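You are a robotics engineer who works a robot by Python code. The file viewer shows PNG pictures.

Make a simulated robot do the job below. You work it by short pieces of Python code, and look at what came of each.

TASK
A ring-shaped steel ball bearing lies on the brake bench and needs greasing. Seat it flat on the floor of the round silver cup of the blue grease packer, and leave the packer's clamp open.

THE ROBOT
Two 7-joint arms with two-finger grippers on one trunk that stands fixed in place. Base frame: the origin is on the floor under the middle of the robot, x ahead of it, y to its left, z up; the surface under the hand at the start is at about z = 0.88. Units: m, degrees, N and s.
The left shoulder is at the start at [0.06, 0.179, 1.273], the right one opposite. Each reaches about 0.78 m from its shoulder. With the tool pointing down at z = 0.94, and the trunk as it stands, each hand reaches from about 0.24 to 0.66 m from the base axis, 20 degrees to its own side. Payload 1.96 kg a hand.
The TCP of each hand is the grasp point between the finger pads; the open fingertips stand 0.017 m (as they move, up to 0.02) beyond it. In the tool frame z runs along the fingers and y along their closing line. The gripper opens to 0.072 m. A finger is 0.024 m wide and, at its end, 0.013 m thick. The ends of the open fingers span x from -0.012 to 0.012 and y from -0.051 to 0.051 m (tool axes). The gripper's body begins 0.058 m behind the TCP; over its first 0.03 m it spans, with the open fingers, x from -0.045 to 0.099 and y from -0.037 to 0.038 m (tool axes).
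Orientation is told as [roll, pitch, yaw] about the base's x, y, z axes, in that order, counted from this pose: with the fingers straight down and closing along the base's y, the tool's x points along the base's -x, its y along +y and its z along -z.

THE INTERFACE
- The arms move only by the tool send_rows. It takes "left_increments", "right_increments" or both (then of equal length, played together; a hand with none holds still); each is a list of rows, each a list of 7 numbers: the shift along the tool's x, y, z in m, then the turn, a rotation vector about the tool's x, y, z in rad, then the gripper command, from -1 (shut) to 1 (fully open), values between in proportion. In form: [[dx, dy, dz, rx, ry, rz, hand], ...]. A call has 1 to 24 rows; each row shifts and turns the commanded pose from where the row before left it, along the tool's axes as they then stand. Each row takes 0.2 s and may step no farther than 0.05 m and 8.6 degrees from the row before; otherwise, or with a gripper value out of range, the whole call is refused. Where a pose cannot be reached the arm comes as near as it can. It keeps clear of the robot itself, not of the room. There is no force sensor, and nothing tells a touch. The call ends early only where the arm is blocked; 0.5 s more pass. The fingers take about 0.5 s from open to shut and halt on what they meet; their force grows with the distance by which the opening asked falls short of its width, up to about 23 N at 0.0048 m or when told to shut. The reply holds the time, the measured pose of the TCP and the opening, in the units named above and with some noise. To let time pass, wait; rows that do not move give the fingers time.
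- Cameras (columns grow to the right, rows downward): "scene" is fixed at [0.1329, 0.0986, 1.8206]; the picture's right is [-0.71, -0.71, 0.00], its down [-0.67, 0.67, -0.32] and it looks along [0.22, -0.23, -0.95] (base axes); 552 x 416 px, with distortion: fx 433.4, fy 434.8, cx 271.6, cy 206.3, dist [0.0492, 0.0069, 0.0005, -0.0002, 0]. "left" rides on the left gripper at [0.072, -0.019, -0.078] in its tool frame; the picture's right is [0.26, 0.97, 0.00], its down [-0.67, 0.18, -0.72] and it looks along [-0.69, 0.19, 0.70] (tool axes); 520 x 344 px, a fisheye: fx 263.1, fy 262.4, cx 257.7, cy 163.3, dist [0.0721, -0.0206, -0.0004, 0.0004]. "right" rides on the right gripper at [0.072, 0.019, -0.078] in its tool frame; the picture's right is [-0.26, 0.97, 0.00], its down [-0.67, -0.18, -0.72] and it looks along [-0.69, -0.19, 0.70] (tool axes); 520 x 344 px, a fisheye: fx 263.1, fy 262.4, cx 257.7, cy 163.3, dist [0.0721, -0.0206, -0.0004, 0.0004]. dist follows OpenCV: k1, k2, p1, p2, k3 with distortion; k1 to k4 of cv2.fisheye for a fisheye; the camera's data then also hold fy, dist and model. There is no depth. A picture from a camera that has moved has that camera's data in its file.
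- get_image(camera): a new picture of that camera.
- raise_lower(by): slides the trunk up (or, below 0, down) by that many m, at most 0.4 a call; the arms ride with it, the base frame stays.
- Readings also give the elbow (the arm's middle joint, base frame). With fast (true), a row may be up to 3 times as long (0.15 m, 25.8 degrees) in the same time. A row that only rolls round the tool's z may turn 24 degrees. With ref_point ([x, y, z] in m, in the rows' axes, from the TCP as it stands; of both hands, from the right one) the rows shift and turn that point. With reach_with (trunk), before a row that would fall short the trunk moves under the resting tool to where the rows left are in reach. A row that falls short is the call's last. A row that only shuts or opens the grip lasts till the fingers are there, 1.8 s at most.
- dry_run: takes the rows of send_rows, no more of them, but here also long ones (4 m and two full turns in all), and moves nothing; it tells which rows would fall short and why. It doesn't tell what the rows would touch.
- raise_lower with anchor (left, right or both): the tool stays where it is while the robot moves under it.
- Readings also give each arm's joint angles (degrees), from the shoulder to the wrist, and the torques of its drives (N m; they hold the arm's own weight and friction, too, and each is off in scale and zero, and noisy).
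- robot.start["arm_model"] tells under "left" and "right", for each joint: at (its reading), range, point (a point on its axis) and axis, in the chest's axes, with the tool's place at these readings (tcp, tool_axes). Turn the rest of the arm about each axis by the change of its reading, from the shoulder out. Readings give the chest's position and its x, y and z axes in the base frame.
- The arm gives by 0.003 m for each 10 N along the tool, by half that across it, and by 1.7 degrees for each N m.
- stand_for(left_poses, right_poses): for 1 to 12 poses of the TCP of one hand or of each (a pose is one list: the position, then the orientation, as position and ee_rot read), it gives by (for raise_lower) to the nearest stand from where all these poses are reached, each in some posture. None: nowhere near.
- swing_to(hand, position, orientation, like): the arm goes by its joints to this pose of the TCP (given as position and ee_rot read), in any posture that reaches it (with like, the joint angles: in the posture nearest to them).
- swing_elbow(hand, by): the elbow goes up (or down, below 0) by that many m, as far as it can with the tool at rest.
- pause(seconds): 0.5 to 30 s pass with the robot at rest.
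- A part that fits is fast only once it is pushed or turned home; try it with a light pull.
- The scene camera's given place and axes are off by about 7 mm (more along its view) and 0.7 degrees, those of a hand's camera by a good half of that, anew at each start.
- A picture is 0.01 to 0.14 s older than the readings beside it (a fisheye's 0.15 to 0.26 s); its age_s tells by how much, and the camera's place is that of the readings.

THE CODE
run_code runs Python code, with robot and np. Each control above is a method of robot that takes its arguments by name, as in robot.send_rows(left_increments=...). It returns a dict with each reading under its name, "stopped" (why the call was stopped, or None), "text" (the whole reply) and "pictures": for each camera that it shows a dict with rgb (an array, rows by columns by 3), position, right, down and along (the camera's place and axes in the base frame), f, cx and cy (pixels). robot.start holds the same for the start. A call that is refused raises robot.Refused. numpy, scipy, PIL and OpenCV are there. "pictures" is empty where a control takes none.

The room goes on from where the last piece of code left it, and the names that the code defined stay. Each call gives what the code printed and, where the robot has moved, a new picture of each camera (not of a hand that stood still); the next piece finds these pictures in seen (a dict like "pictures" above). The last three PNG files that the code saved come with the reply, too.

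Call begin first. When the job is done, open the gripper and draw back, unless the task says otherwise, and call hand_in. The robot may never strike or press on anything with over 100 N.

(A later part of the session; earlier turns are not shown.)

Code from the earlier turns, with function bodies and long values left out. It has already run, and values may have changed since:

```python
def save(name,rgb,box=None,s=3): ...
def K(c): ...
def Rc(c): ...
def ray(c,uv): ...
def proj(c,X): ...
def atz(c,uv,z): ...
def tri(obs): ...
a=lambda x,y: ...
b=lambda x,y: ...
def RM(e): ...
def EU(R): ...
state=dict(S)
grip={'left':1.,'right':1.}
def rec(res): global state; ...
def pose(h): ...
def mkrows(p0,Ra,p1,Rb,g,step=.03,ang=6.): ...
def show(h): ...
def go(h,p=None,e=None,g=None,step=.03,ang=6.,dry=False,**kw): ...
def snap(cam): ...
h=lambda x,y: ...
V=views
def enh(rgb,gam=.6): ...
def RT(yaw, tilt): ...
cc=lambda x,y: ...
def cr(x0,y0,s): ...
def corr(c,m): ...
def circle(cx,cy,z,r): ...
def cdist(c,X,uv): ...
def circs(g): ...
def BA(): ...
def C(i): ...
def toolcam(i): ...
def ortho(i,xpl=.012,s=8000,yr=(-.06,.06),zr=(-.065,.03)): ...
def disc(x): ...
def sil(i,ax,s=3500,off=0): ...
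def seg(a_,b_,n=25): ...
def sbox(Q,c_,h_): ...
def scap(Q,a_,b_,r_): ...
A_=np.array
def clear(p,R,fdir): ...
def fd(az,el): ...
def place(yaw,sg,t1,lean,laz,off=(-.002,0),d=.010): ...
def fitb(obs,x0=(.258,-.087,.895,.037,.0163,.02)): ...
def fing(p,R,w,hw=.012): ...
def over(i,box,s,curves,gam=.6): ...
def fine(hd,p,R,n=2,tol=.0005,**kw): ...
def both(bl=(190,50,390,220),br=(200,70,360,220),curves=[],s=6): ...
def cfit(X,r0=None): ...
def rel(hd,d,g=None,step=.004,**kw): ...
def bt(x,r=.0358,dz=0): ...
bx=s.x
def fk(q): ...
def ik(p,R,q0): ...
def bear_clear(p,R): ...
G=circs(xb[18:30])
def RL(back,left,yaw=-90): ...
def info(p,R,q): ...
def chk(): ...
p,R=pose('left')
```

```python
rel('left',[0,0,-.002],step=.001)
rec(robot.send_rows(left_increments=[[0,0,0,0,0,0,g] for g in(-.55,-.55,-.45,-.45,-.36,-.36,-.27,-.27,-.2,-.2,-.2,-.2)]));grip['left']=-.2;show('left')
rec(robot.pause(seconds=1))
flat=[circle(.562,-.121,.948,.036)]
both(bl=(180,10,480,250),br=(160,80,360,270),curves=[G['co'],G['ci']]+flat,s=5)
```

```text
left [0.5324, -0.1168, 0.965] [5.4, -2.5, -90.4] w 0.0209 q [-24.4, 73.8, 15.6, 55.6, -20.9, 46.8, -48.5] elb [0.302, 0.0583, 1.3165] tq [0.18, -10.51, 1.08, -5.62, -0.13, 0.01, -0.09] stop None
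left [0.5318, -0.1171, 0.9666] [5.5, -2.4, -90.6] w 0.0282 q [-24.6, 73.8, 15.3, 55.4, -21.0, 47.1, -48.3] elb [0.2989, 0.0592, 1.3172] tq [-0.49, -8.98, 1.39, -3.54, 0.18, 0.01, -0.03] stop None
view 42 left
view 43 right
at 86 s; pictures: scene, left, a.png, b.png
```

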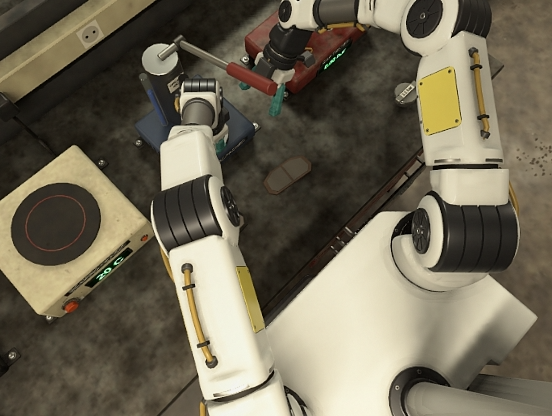

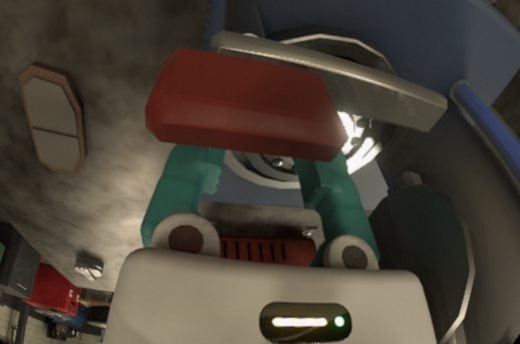

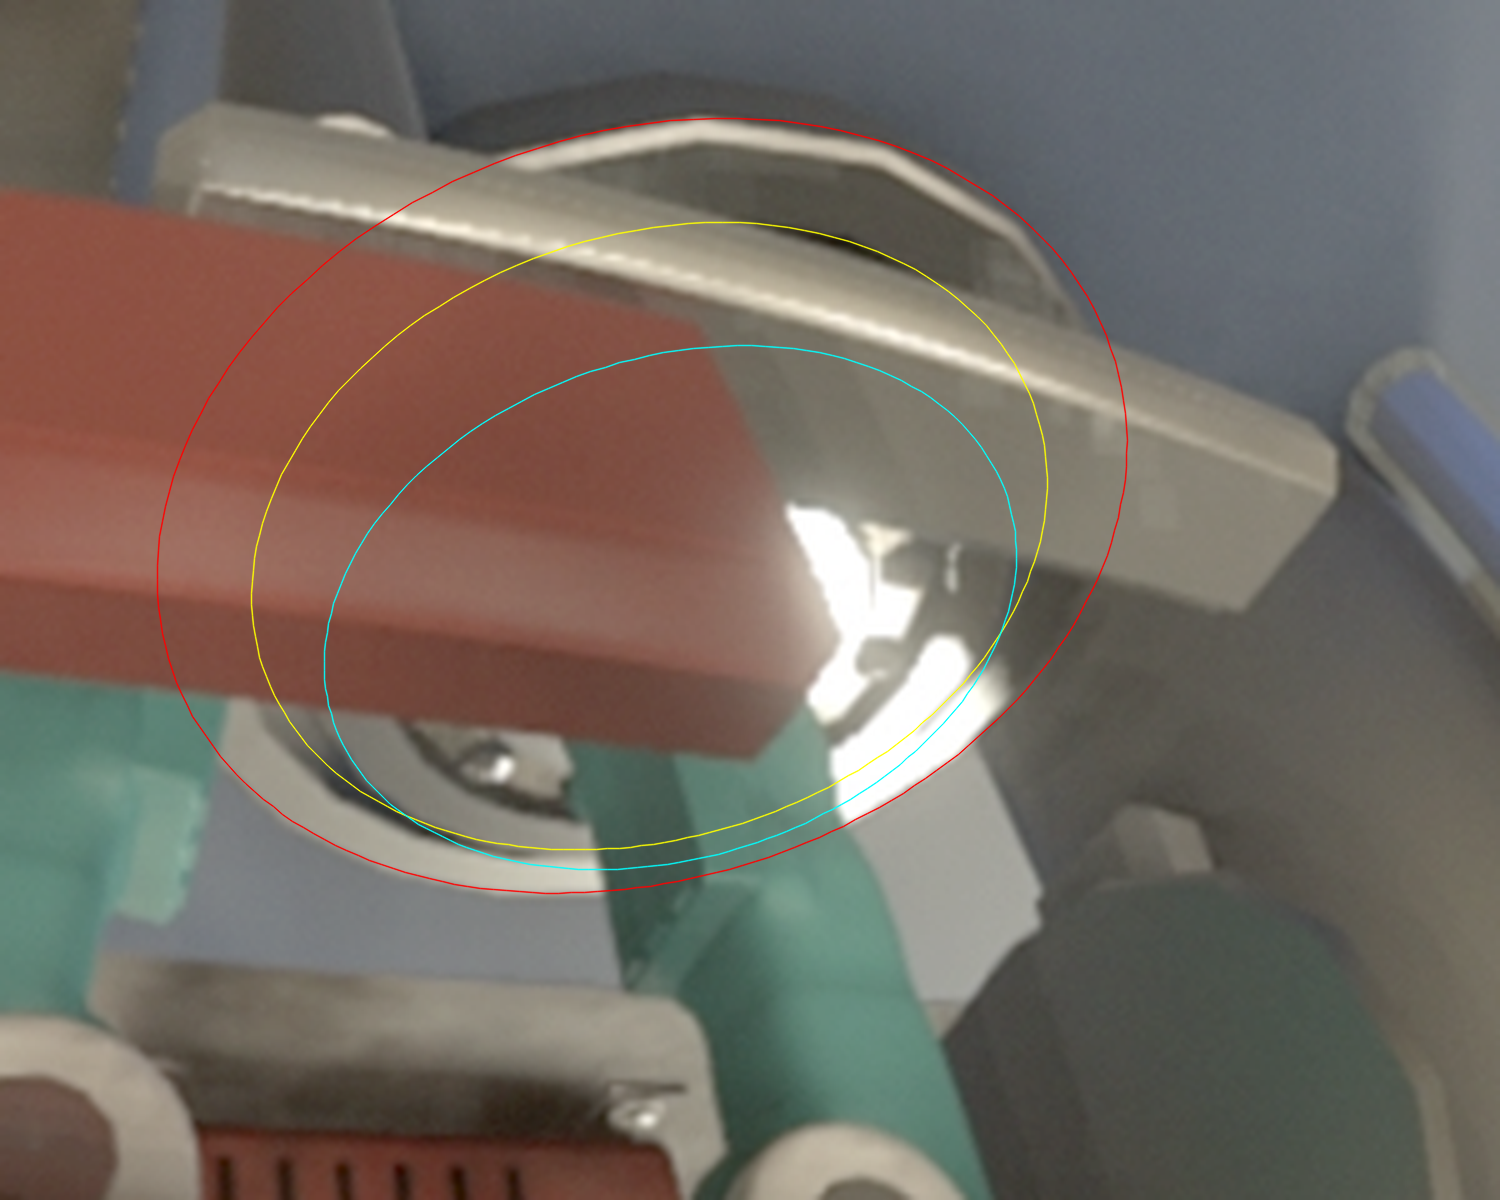

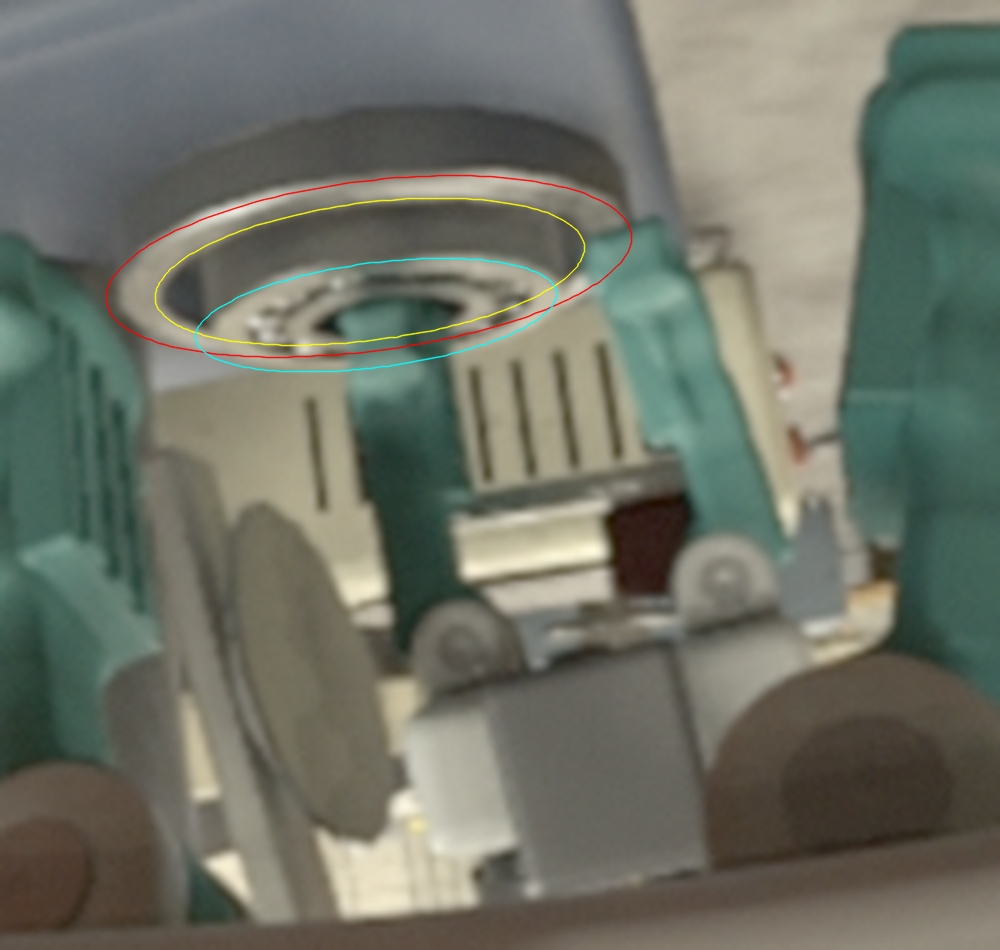

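```python
rel('left',[-.0005,0,.007],step=.002)
p,R=pose('left');go('left',[p[0]-.003,-.1175,.979],RL(7,5.5,-90.5),step=.002,ang=1)
both(bl=(180,10,480,250),br=(160,80,360,270),curves=[G['co'],G['ci']]+flat,s=5)
```

```text
left [0.5312, -0.1161, 0.9693] [5.6, -2.4, -90.6] w 0.0289 q [-24.6, 72.8, 15.3, 56.7, -21.0, 46.7, -48.0] elb [0.2993, 0.0594, 1.3241] tq [0.42, -12.99, 1.42, -7.32, -0.16, -0.22, -0.03] stop None
left [0.5278, -0.1171, 0.9785] [7.0, -5.6, -90.8] w 0.0289 q [-22.9, 68.9, 16.3, 63.2, -20.7, 41.4, -48.2] elb [0.2969, 0.0672, 1.3371] tq [-0.12, -12.61, 1.63, -6.92, -0.1, -0.19, -0.04] stop None
view 44 left
view 45 right
at 89 s; pictures: scene, left, a.png, b.png
```

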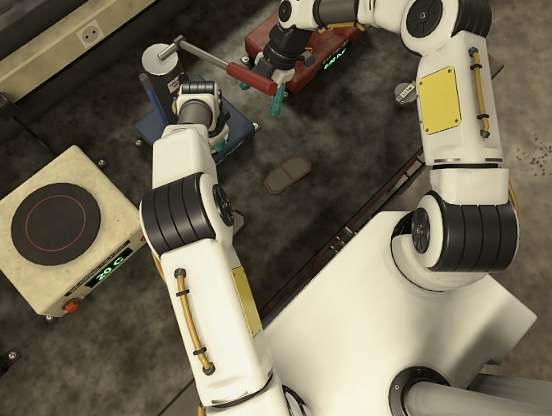

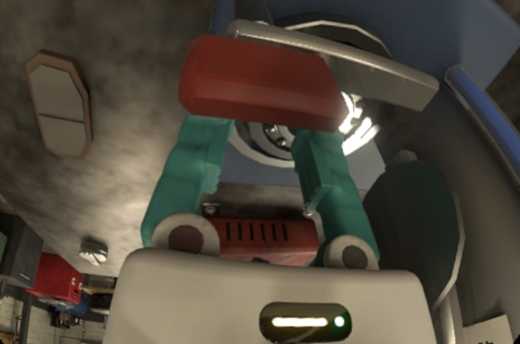

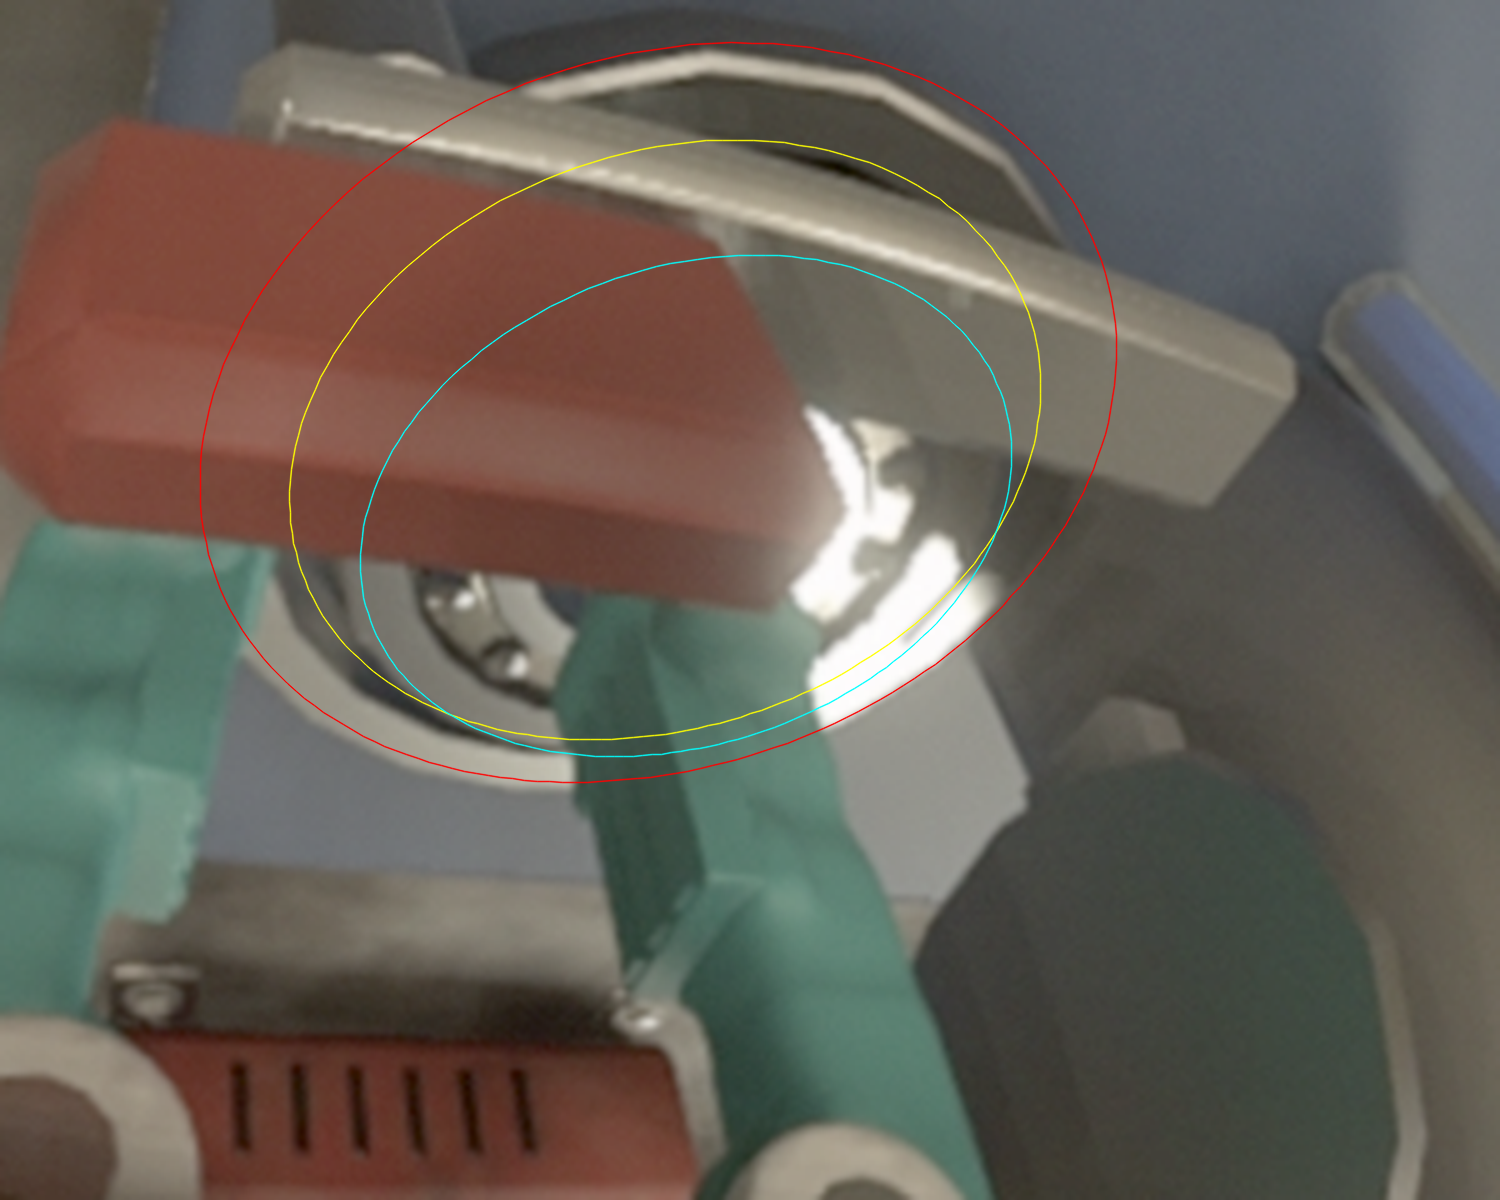

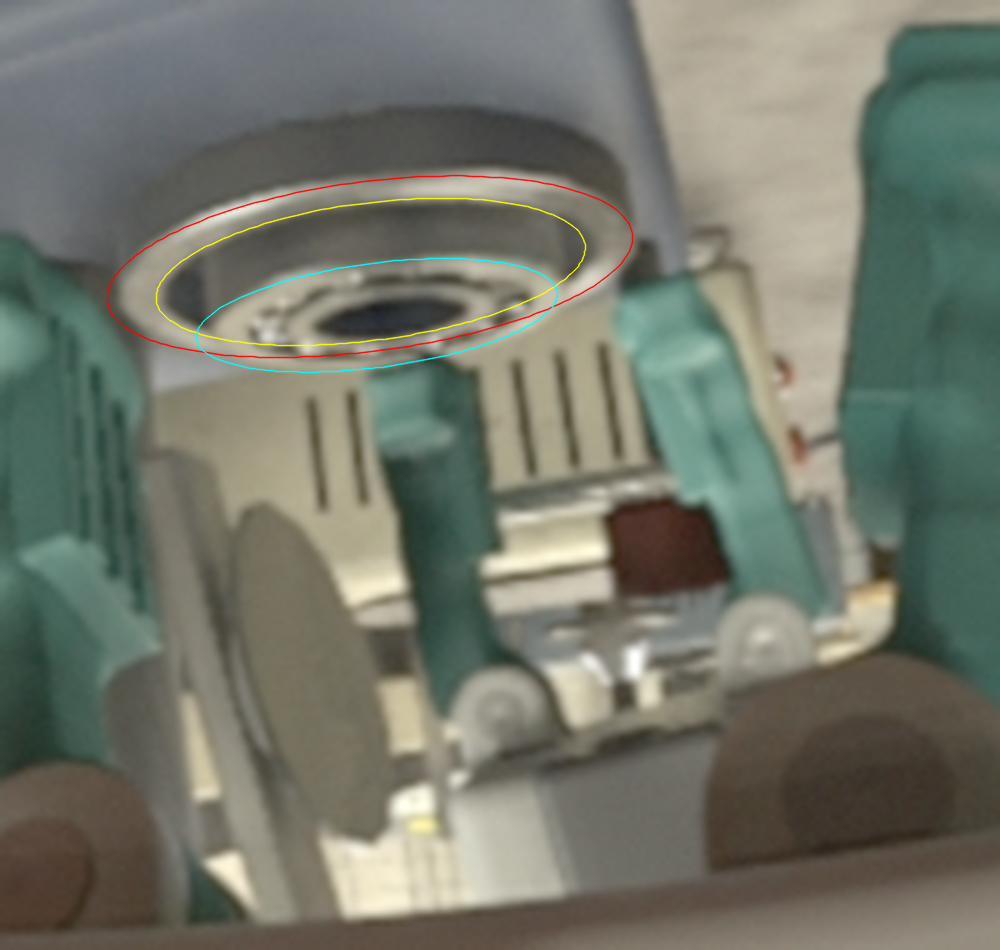

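```python
rel('left',[-.05,0,.003],step=.008)
rel('left',[-.08,.005,.003],step=.015)
go('left',[0.36,-0.02,1.04],RT(-60,5),g=1,step=.02)
go('left',[0.37,0.03,1.08],RT(-50,5),step=.02)
both(bl=(190,110,370,280),br=(160,80,360,270),curves=[],s=6)
snap('scene');save('c.png',np.hstack([enh(V[0]['rgb'],.7)[20:210,120:300],enh(V[-1]['rgb'],.7)[20:210,120:300]]),None,4)
```

```text
left [0.4777, -0.1182, 0.9834] [7.0, -5.5, -90.9] w 0.0289 q [-25.0, 60.1, 14.6, 80.0, -21.4, 33.2, -42.0] elb [0.2843, 0.0643, 1.3811] tq [0.1, -11.23, 1.54, -7.06, -0.04, -0.14, -0.07] stop None
left [0.3972, -0.1115, 0.9865] [7.2, -5.5, -90.9] w 0.0289 q [-31.7, 49.4, 11.0, 101.1, -22.5, 22.3, -32.1] elb [0.2498, 0.0551, 1.426] tq [0.48, -9.8, 1.33, -5.89, -0.02, -0.16, -0.08] stop None
left [0.3608, -0.0206, 1.0377] [-0.3, -5.4, -59.8] w 0.0715 q [-21.1, 31.4, 11.9, 121.5, -8.7, 23.2, -20.9] elb [0.2148, 0.1109, 1.486] tq [-0.22, -7.73, 0.67, -5.55, -0.1, -0.15, -0.01] stop None
left [0.3708, 0.0295, 1.0816] [0.0, -5.0, -50.2] w 0.0715 q [-13.4, 21.4, 11.6, 126.3, -4.2, 28.2, -22.5] elb [0.1839, 0.1421, 1.5127] tq [-0.36, -6.82, 0.41, -6.11, -0.16, -0.06, -0.01] stop None
view 46 left
view 47 right
view 48 scene
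at 96 s; pictures: scene, left, a.png, b.png, c.png
```

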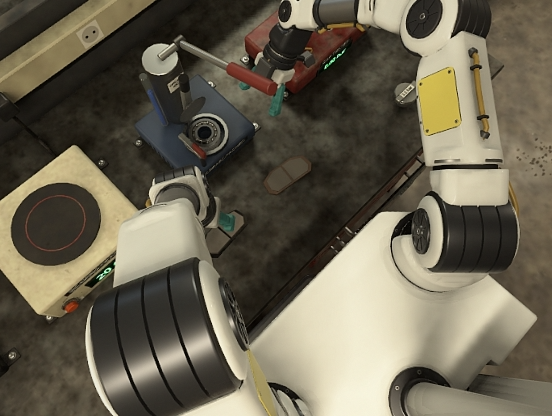

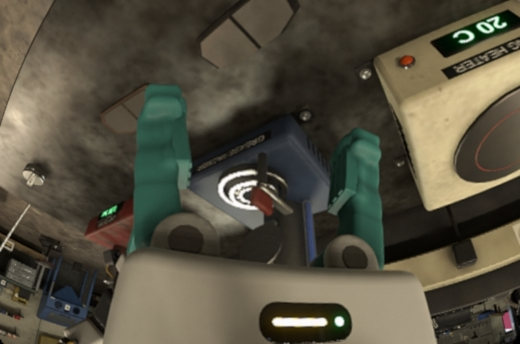

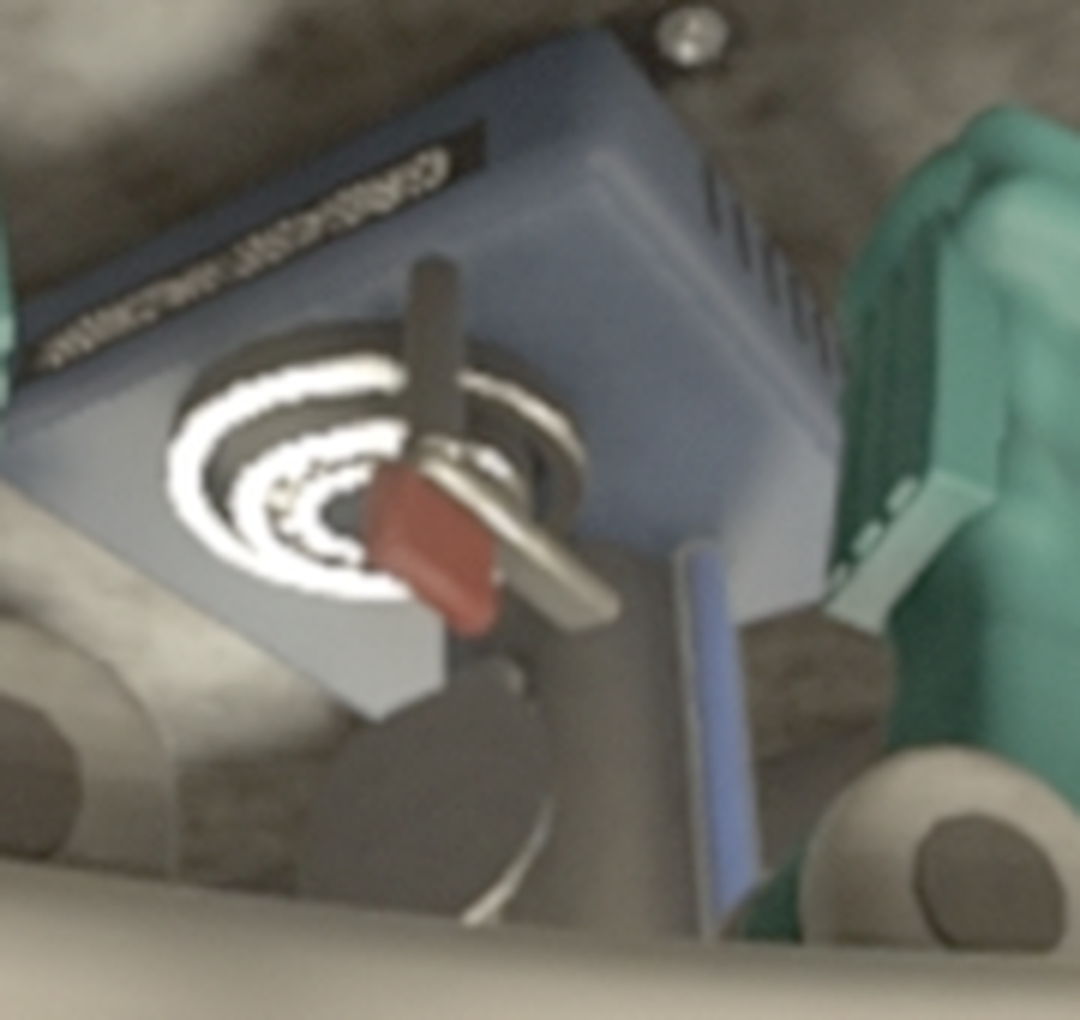

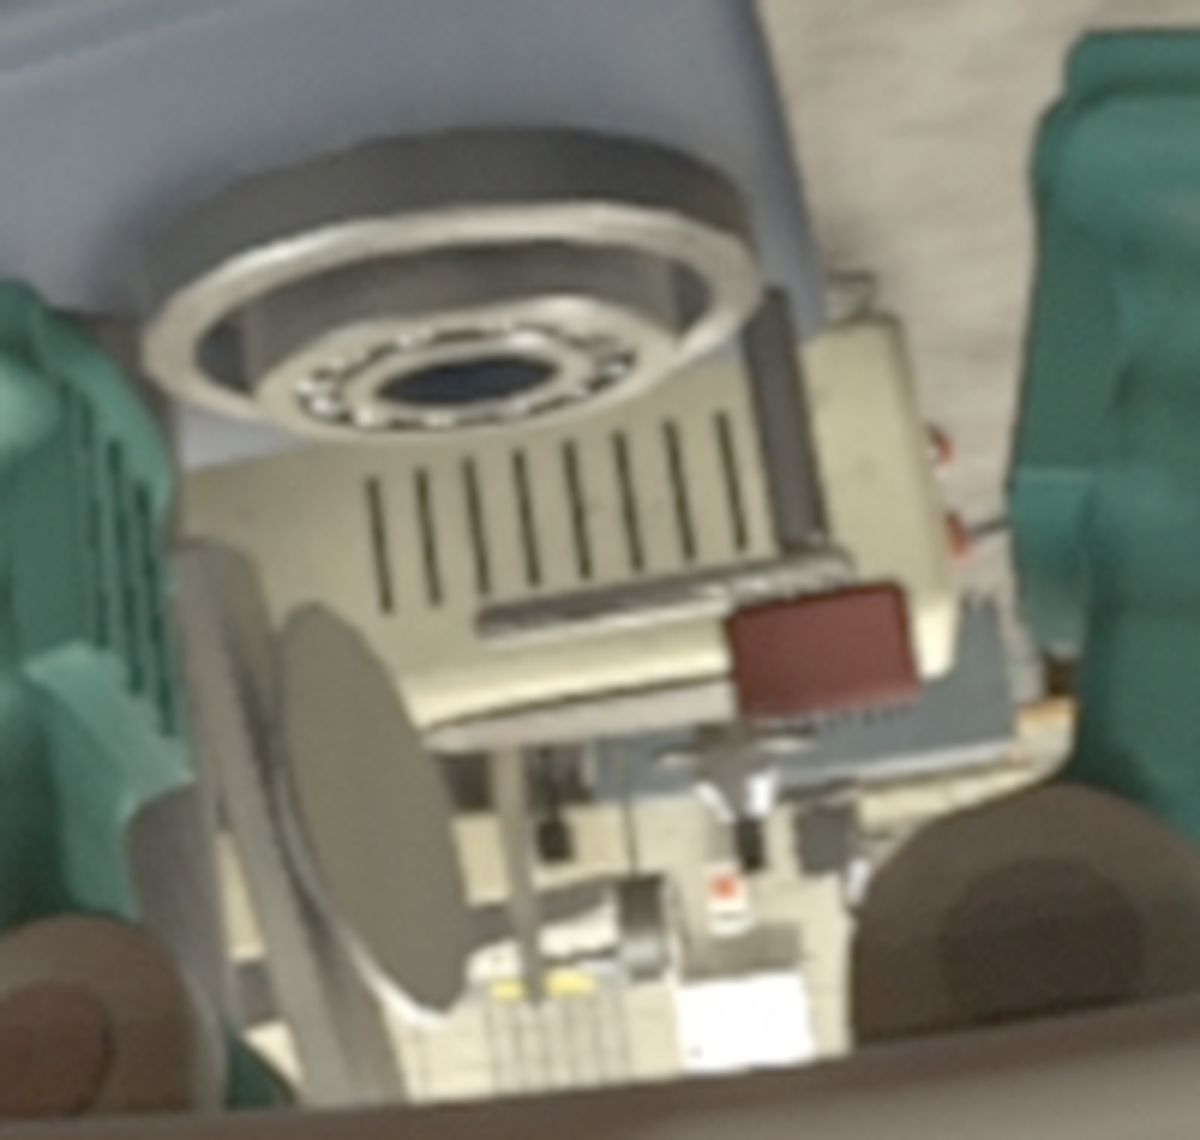

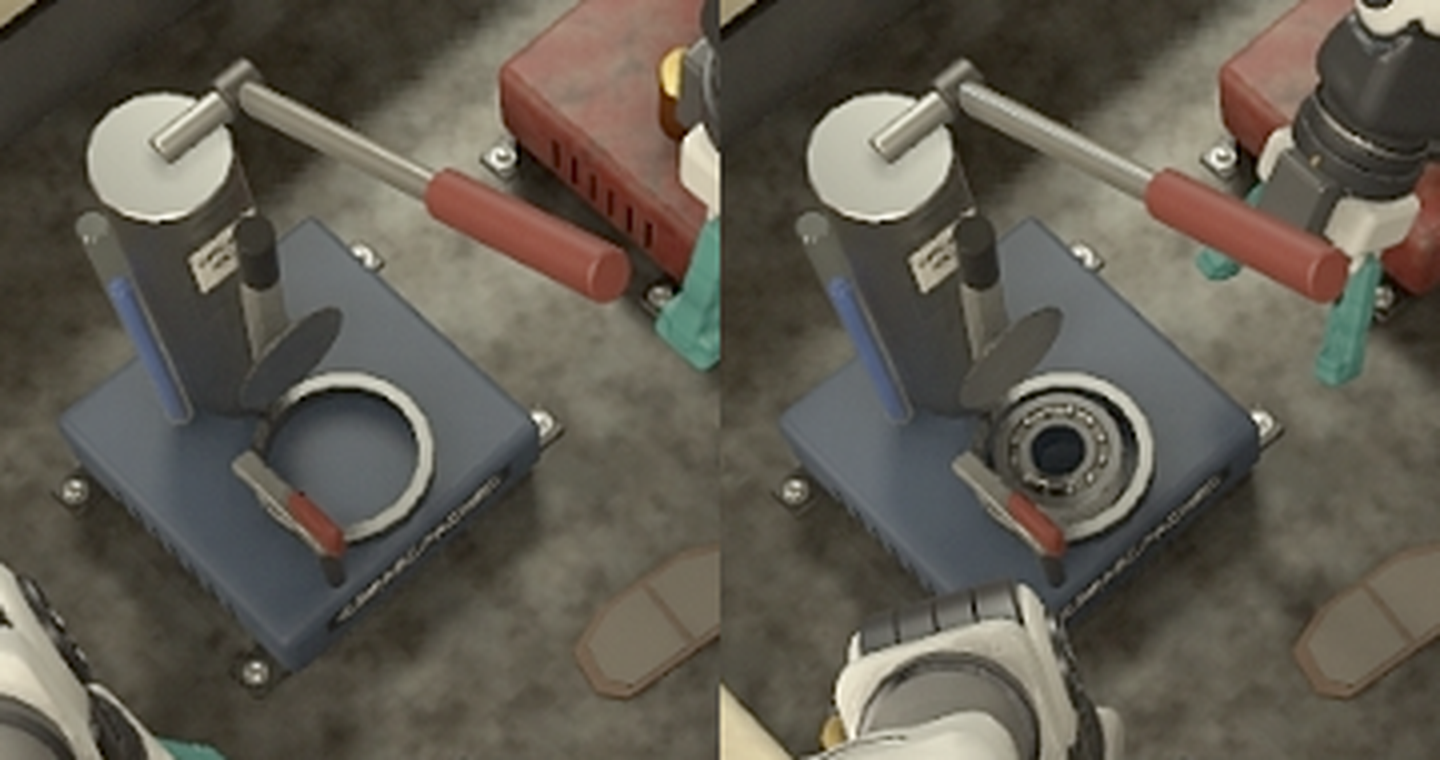

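```python
go('right',[0.43,-0.29,1.02],RT(90,30),step=.02)
go('right',[0.35,-0.33,1.10],RT(50,5),step=.02)
go('left',[0.36,0.12,1.15],RT(-10,0),step=.025)
rec(robot.pause(seconds=3))
snap('scene');save('c.png',np.hstack([enh(V[0]['rgb'],.7),enh(V[-1]['rgb'],.7)]),None,1.5)
```

```text
right [0.4315, -0.2904, 1.0233] [0.6, -30.1, 89.9] w 0.072 q [56.8, 54.6, 34.7, 98.8, -3.2, 49.1, -118.4] elb [0.2078, -0.3684, 1.4053] tq [0.29, -11.86, 4.2, -3.47, 0.4, 0.35, -0.05] stop None
right [0.3511, -0.3315, 1.0993] [-0.5, -5.0, 50.0] w 0.072 q [51.2, 18.0, 21.9, 127.3, -2.9, 34.6, -77.9] elb [0.1419, -0.2578, 1.5186] tq [-0.31, -7.85, 0.88, -4.55, 0.02, 0.02, -0.01] stop None
left [0.3611, 0.1198, 1.1506] [0.2, 0.3, -10.0] w 0.0715 q [-9.3, 5.6, 1.7, 129.8, -0.5, 44.7, 1.5] elb [0.1158, 0.1687, 1.5347] tq [-0.17, -5.31, 0.23, -7.36, -0.18, 0.0, 0.0] stop None
view 49 scene
at 105 s; pictures: scene, right, left, c.png
```

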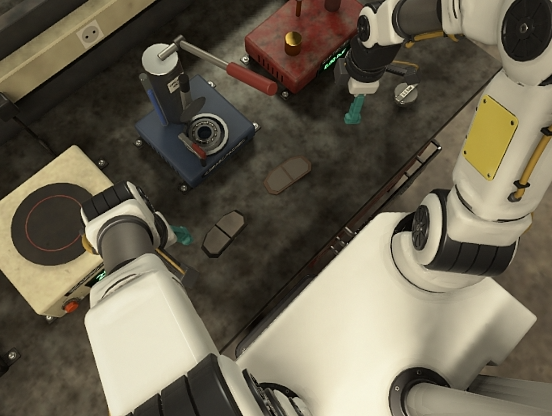

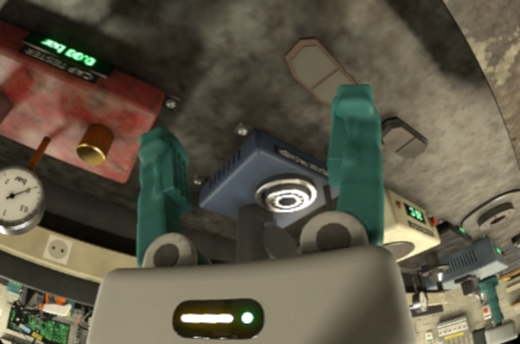

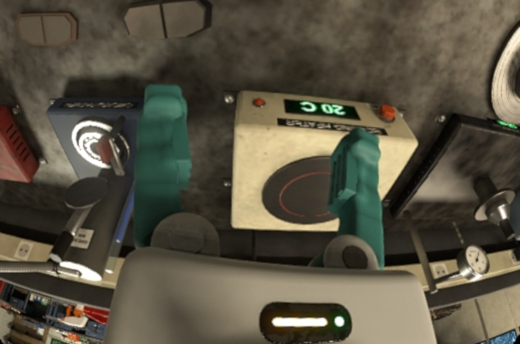

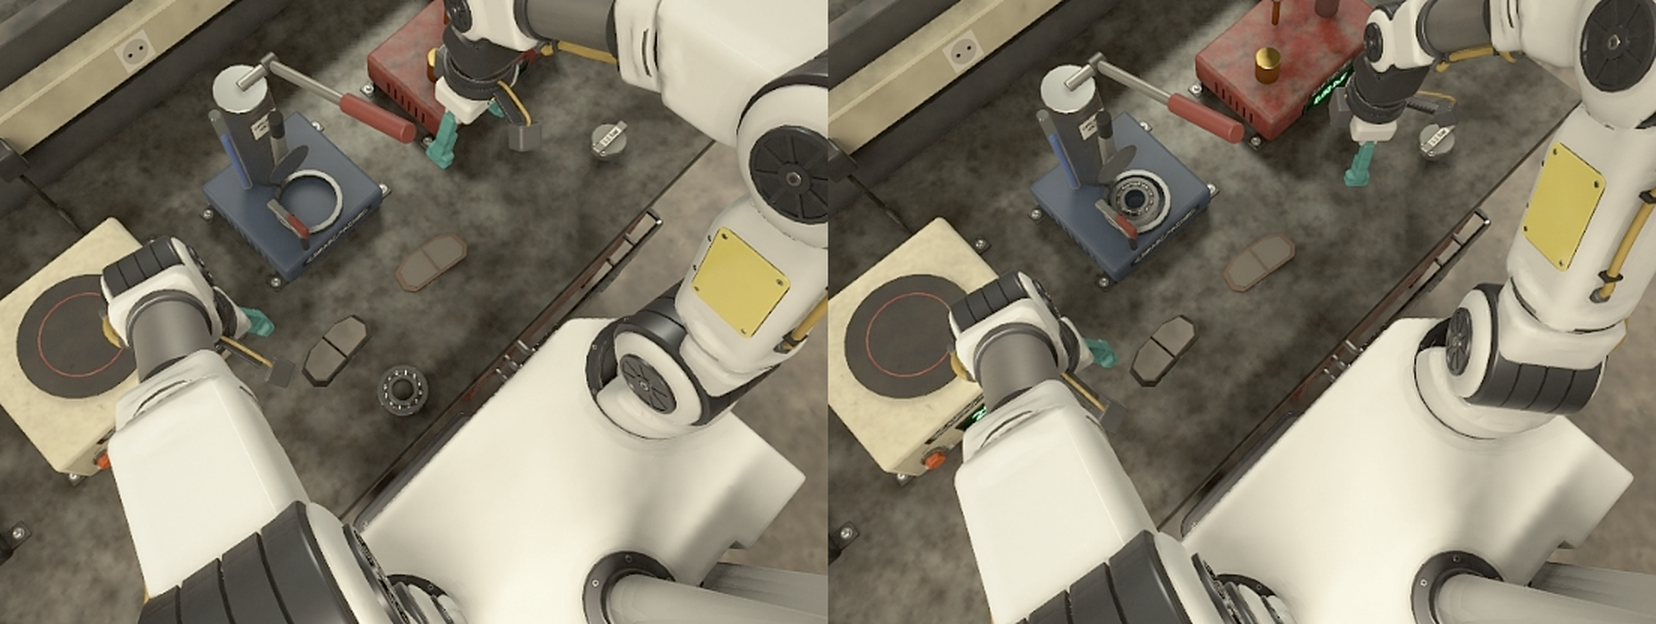

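Request:
hand_in()

```text
Handed in.
```

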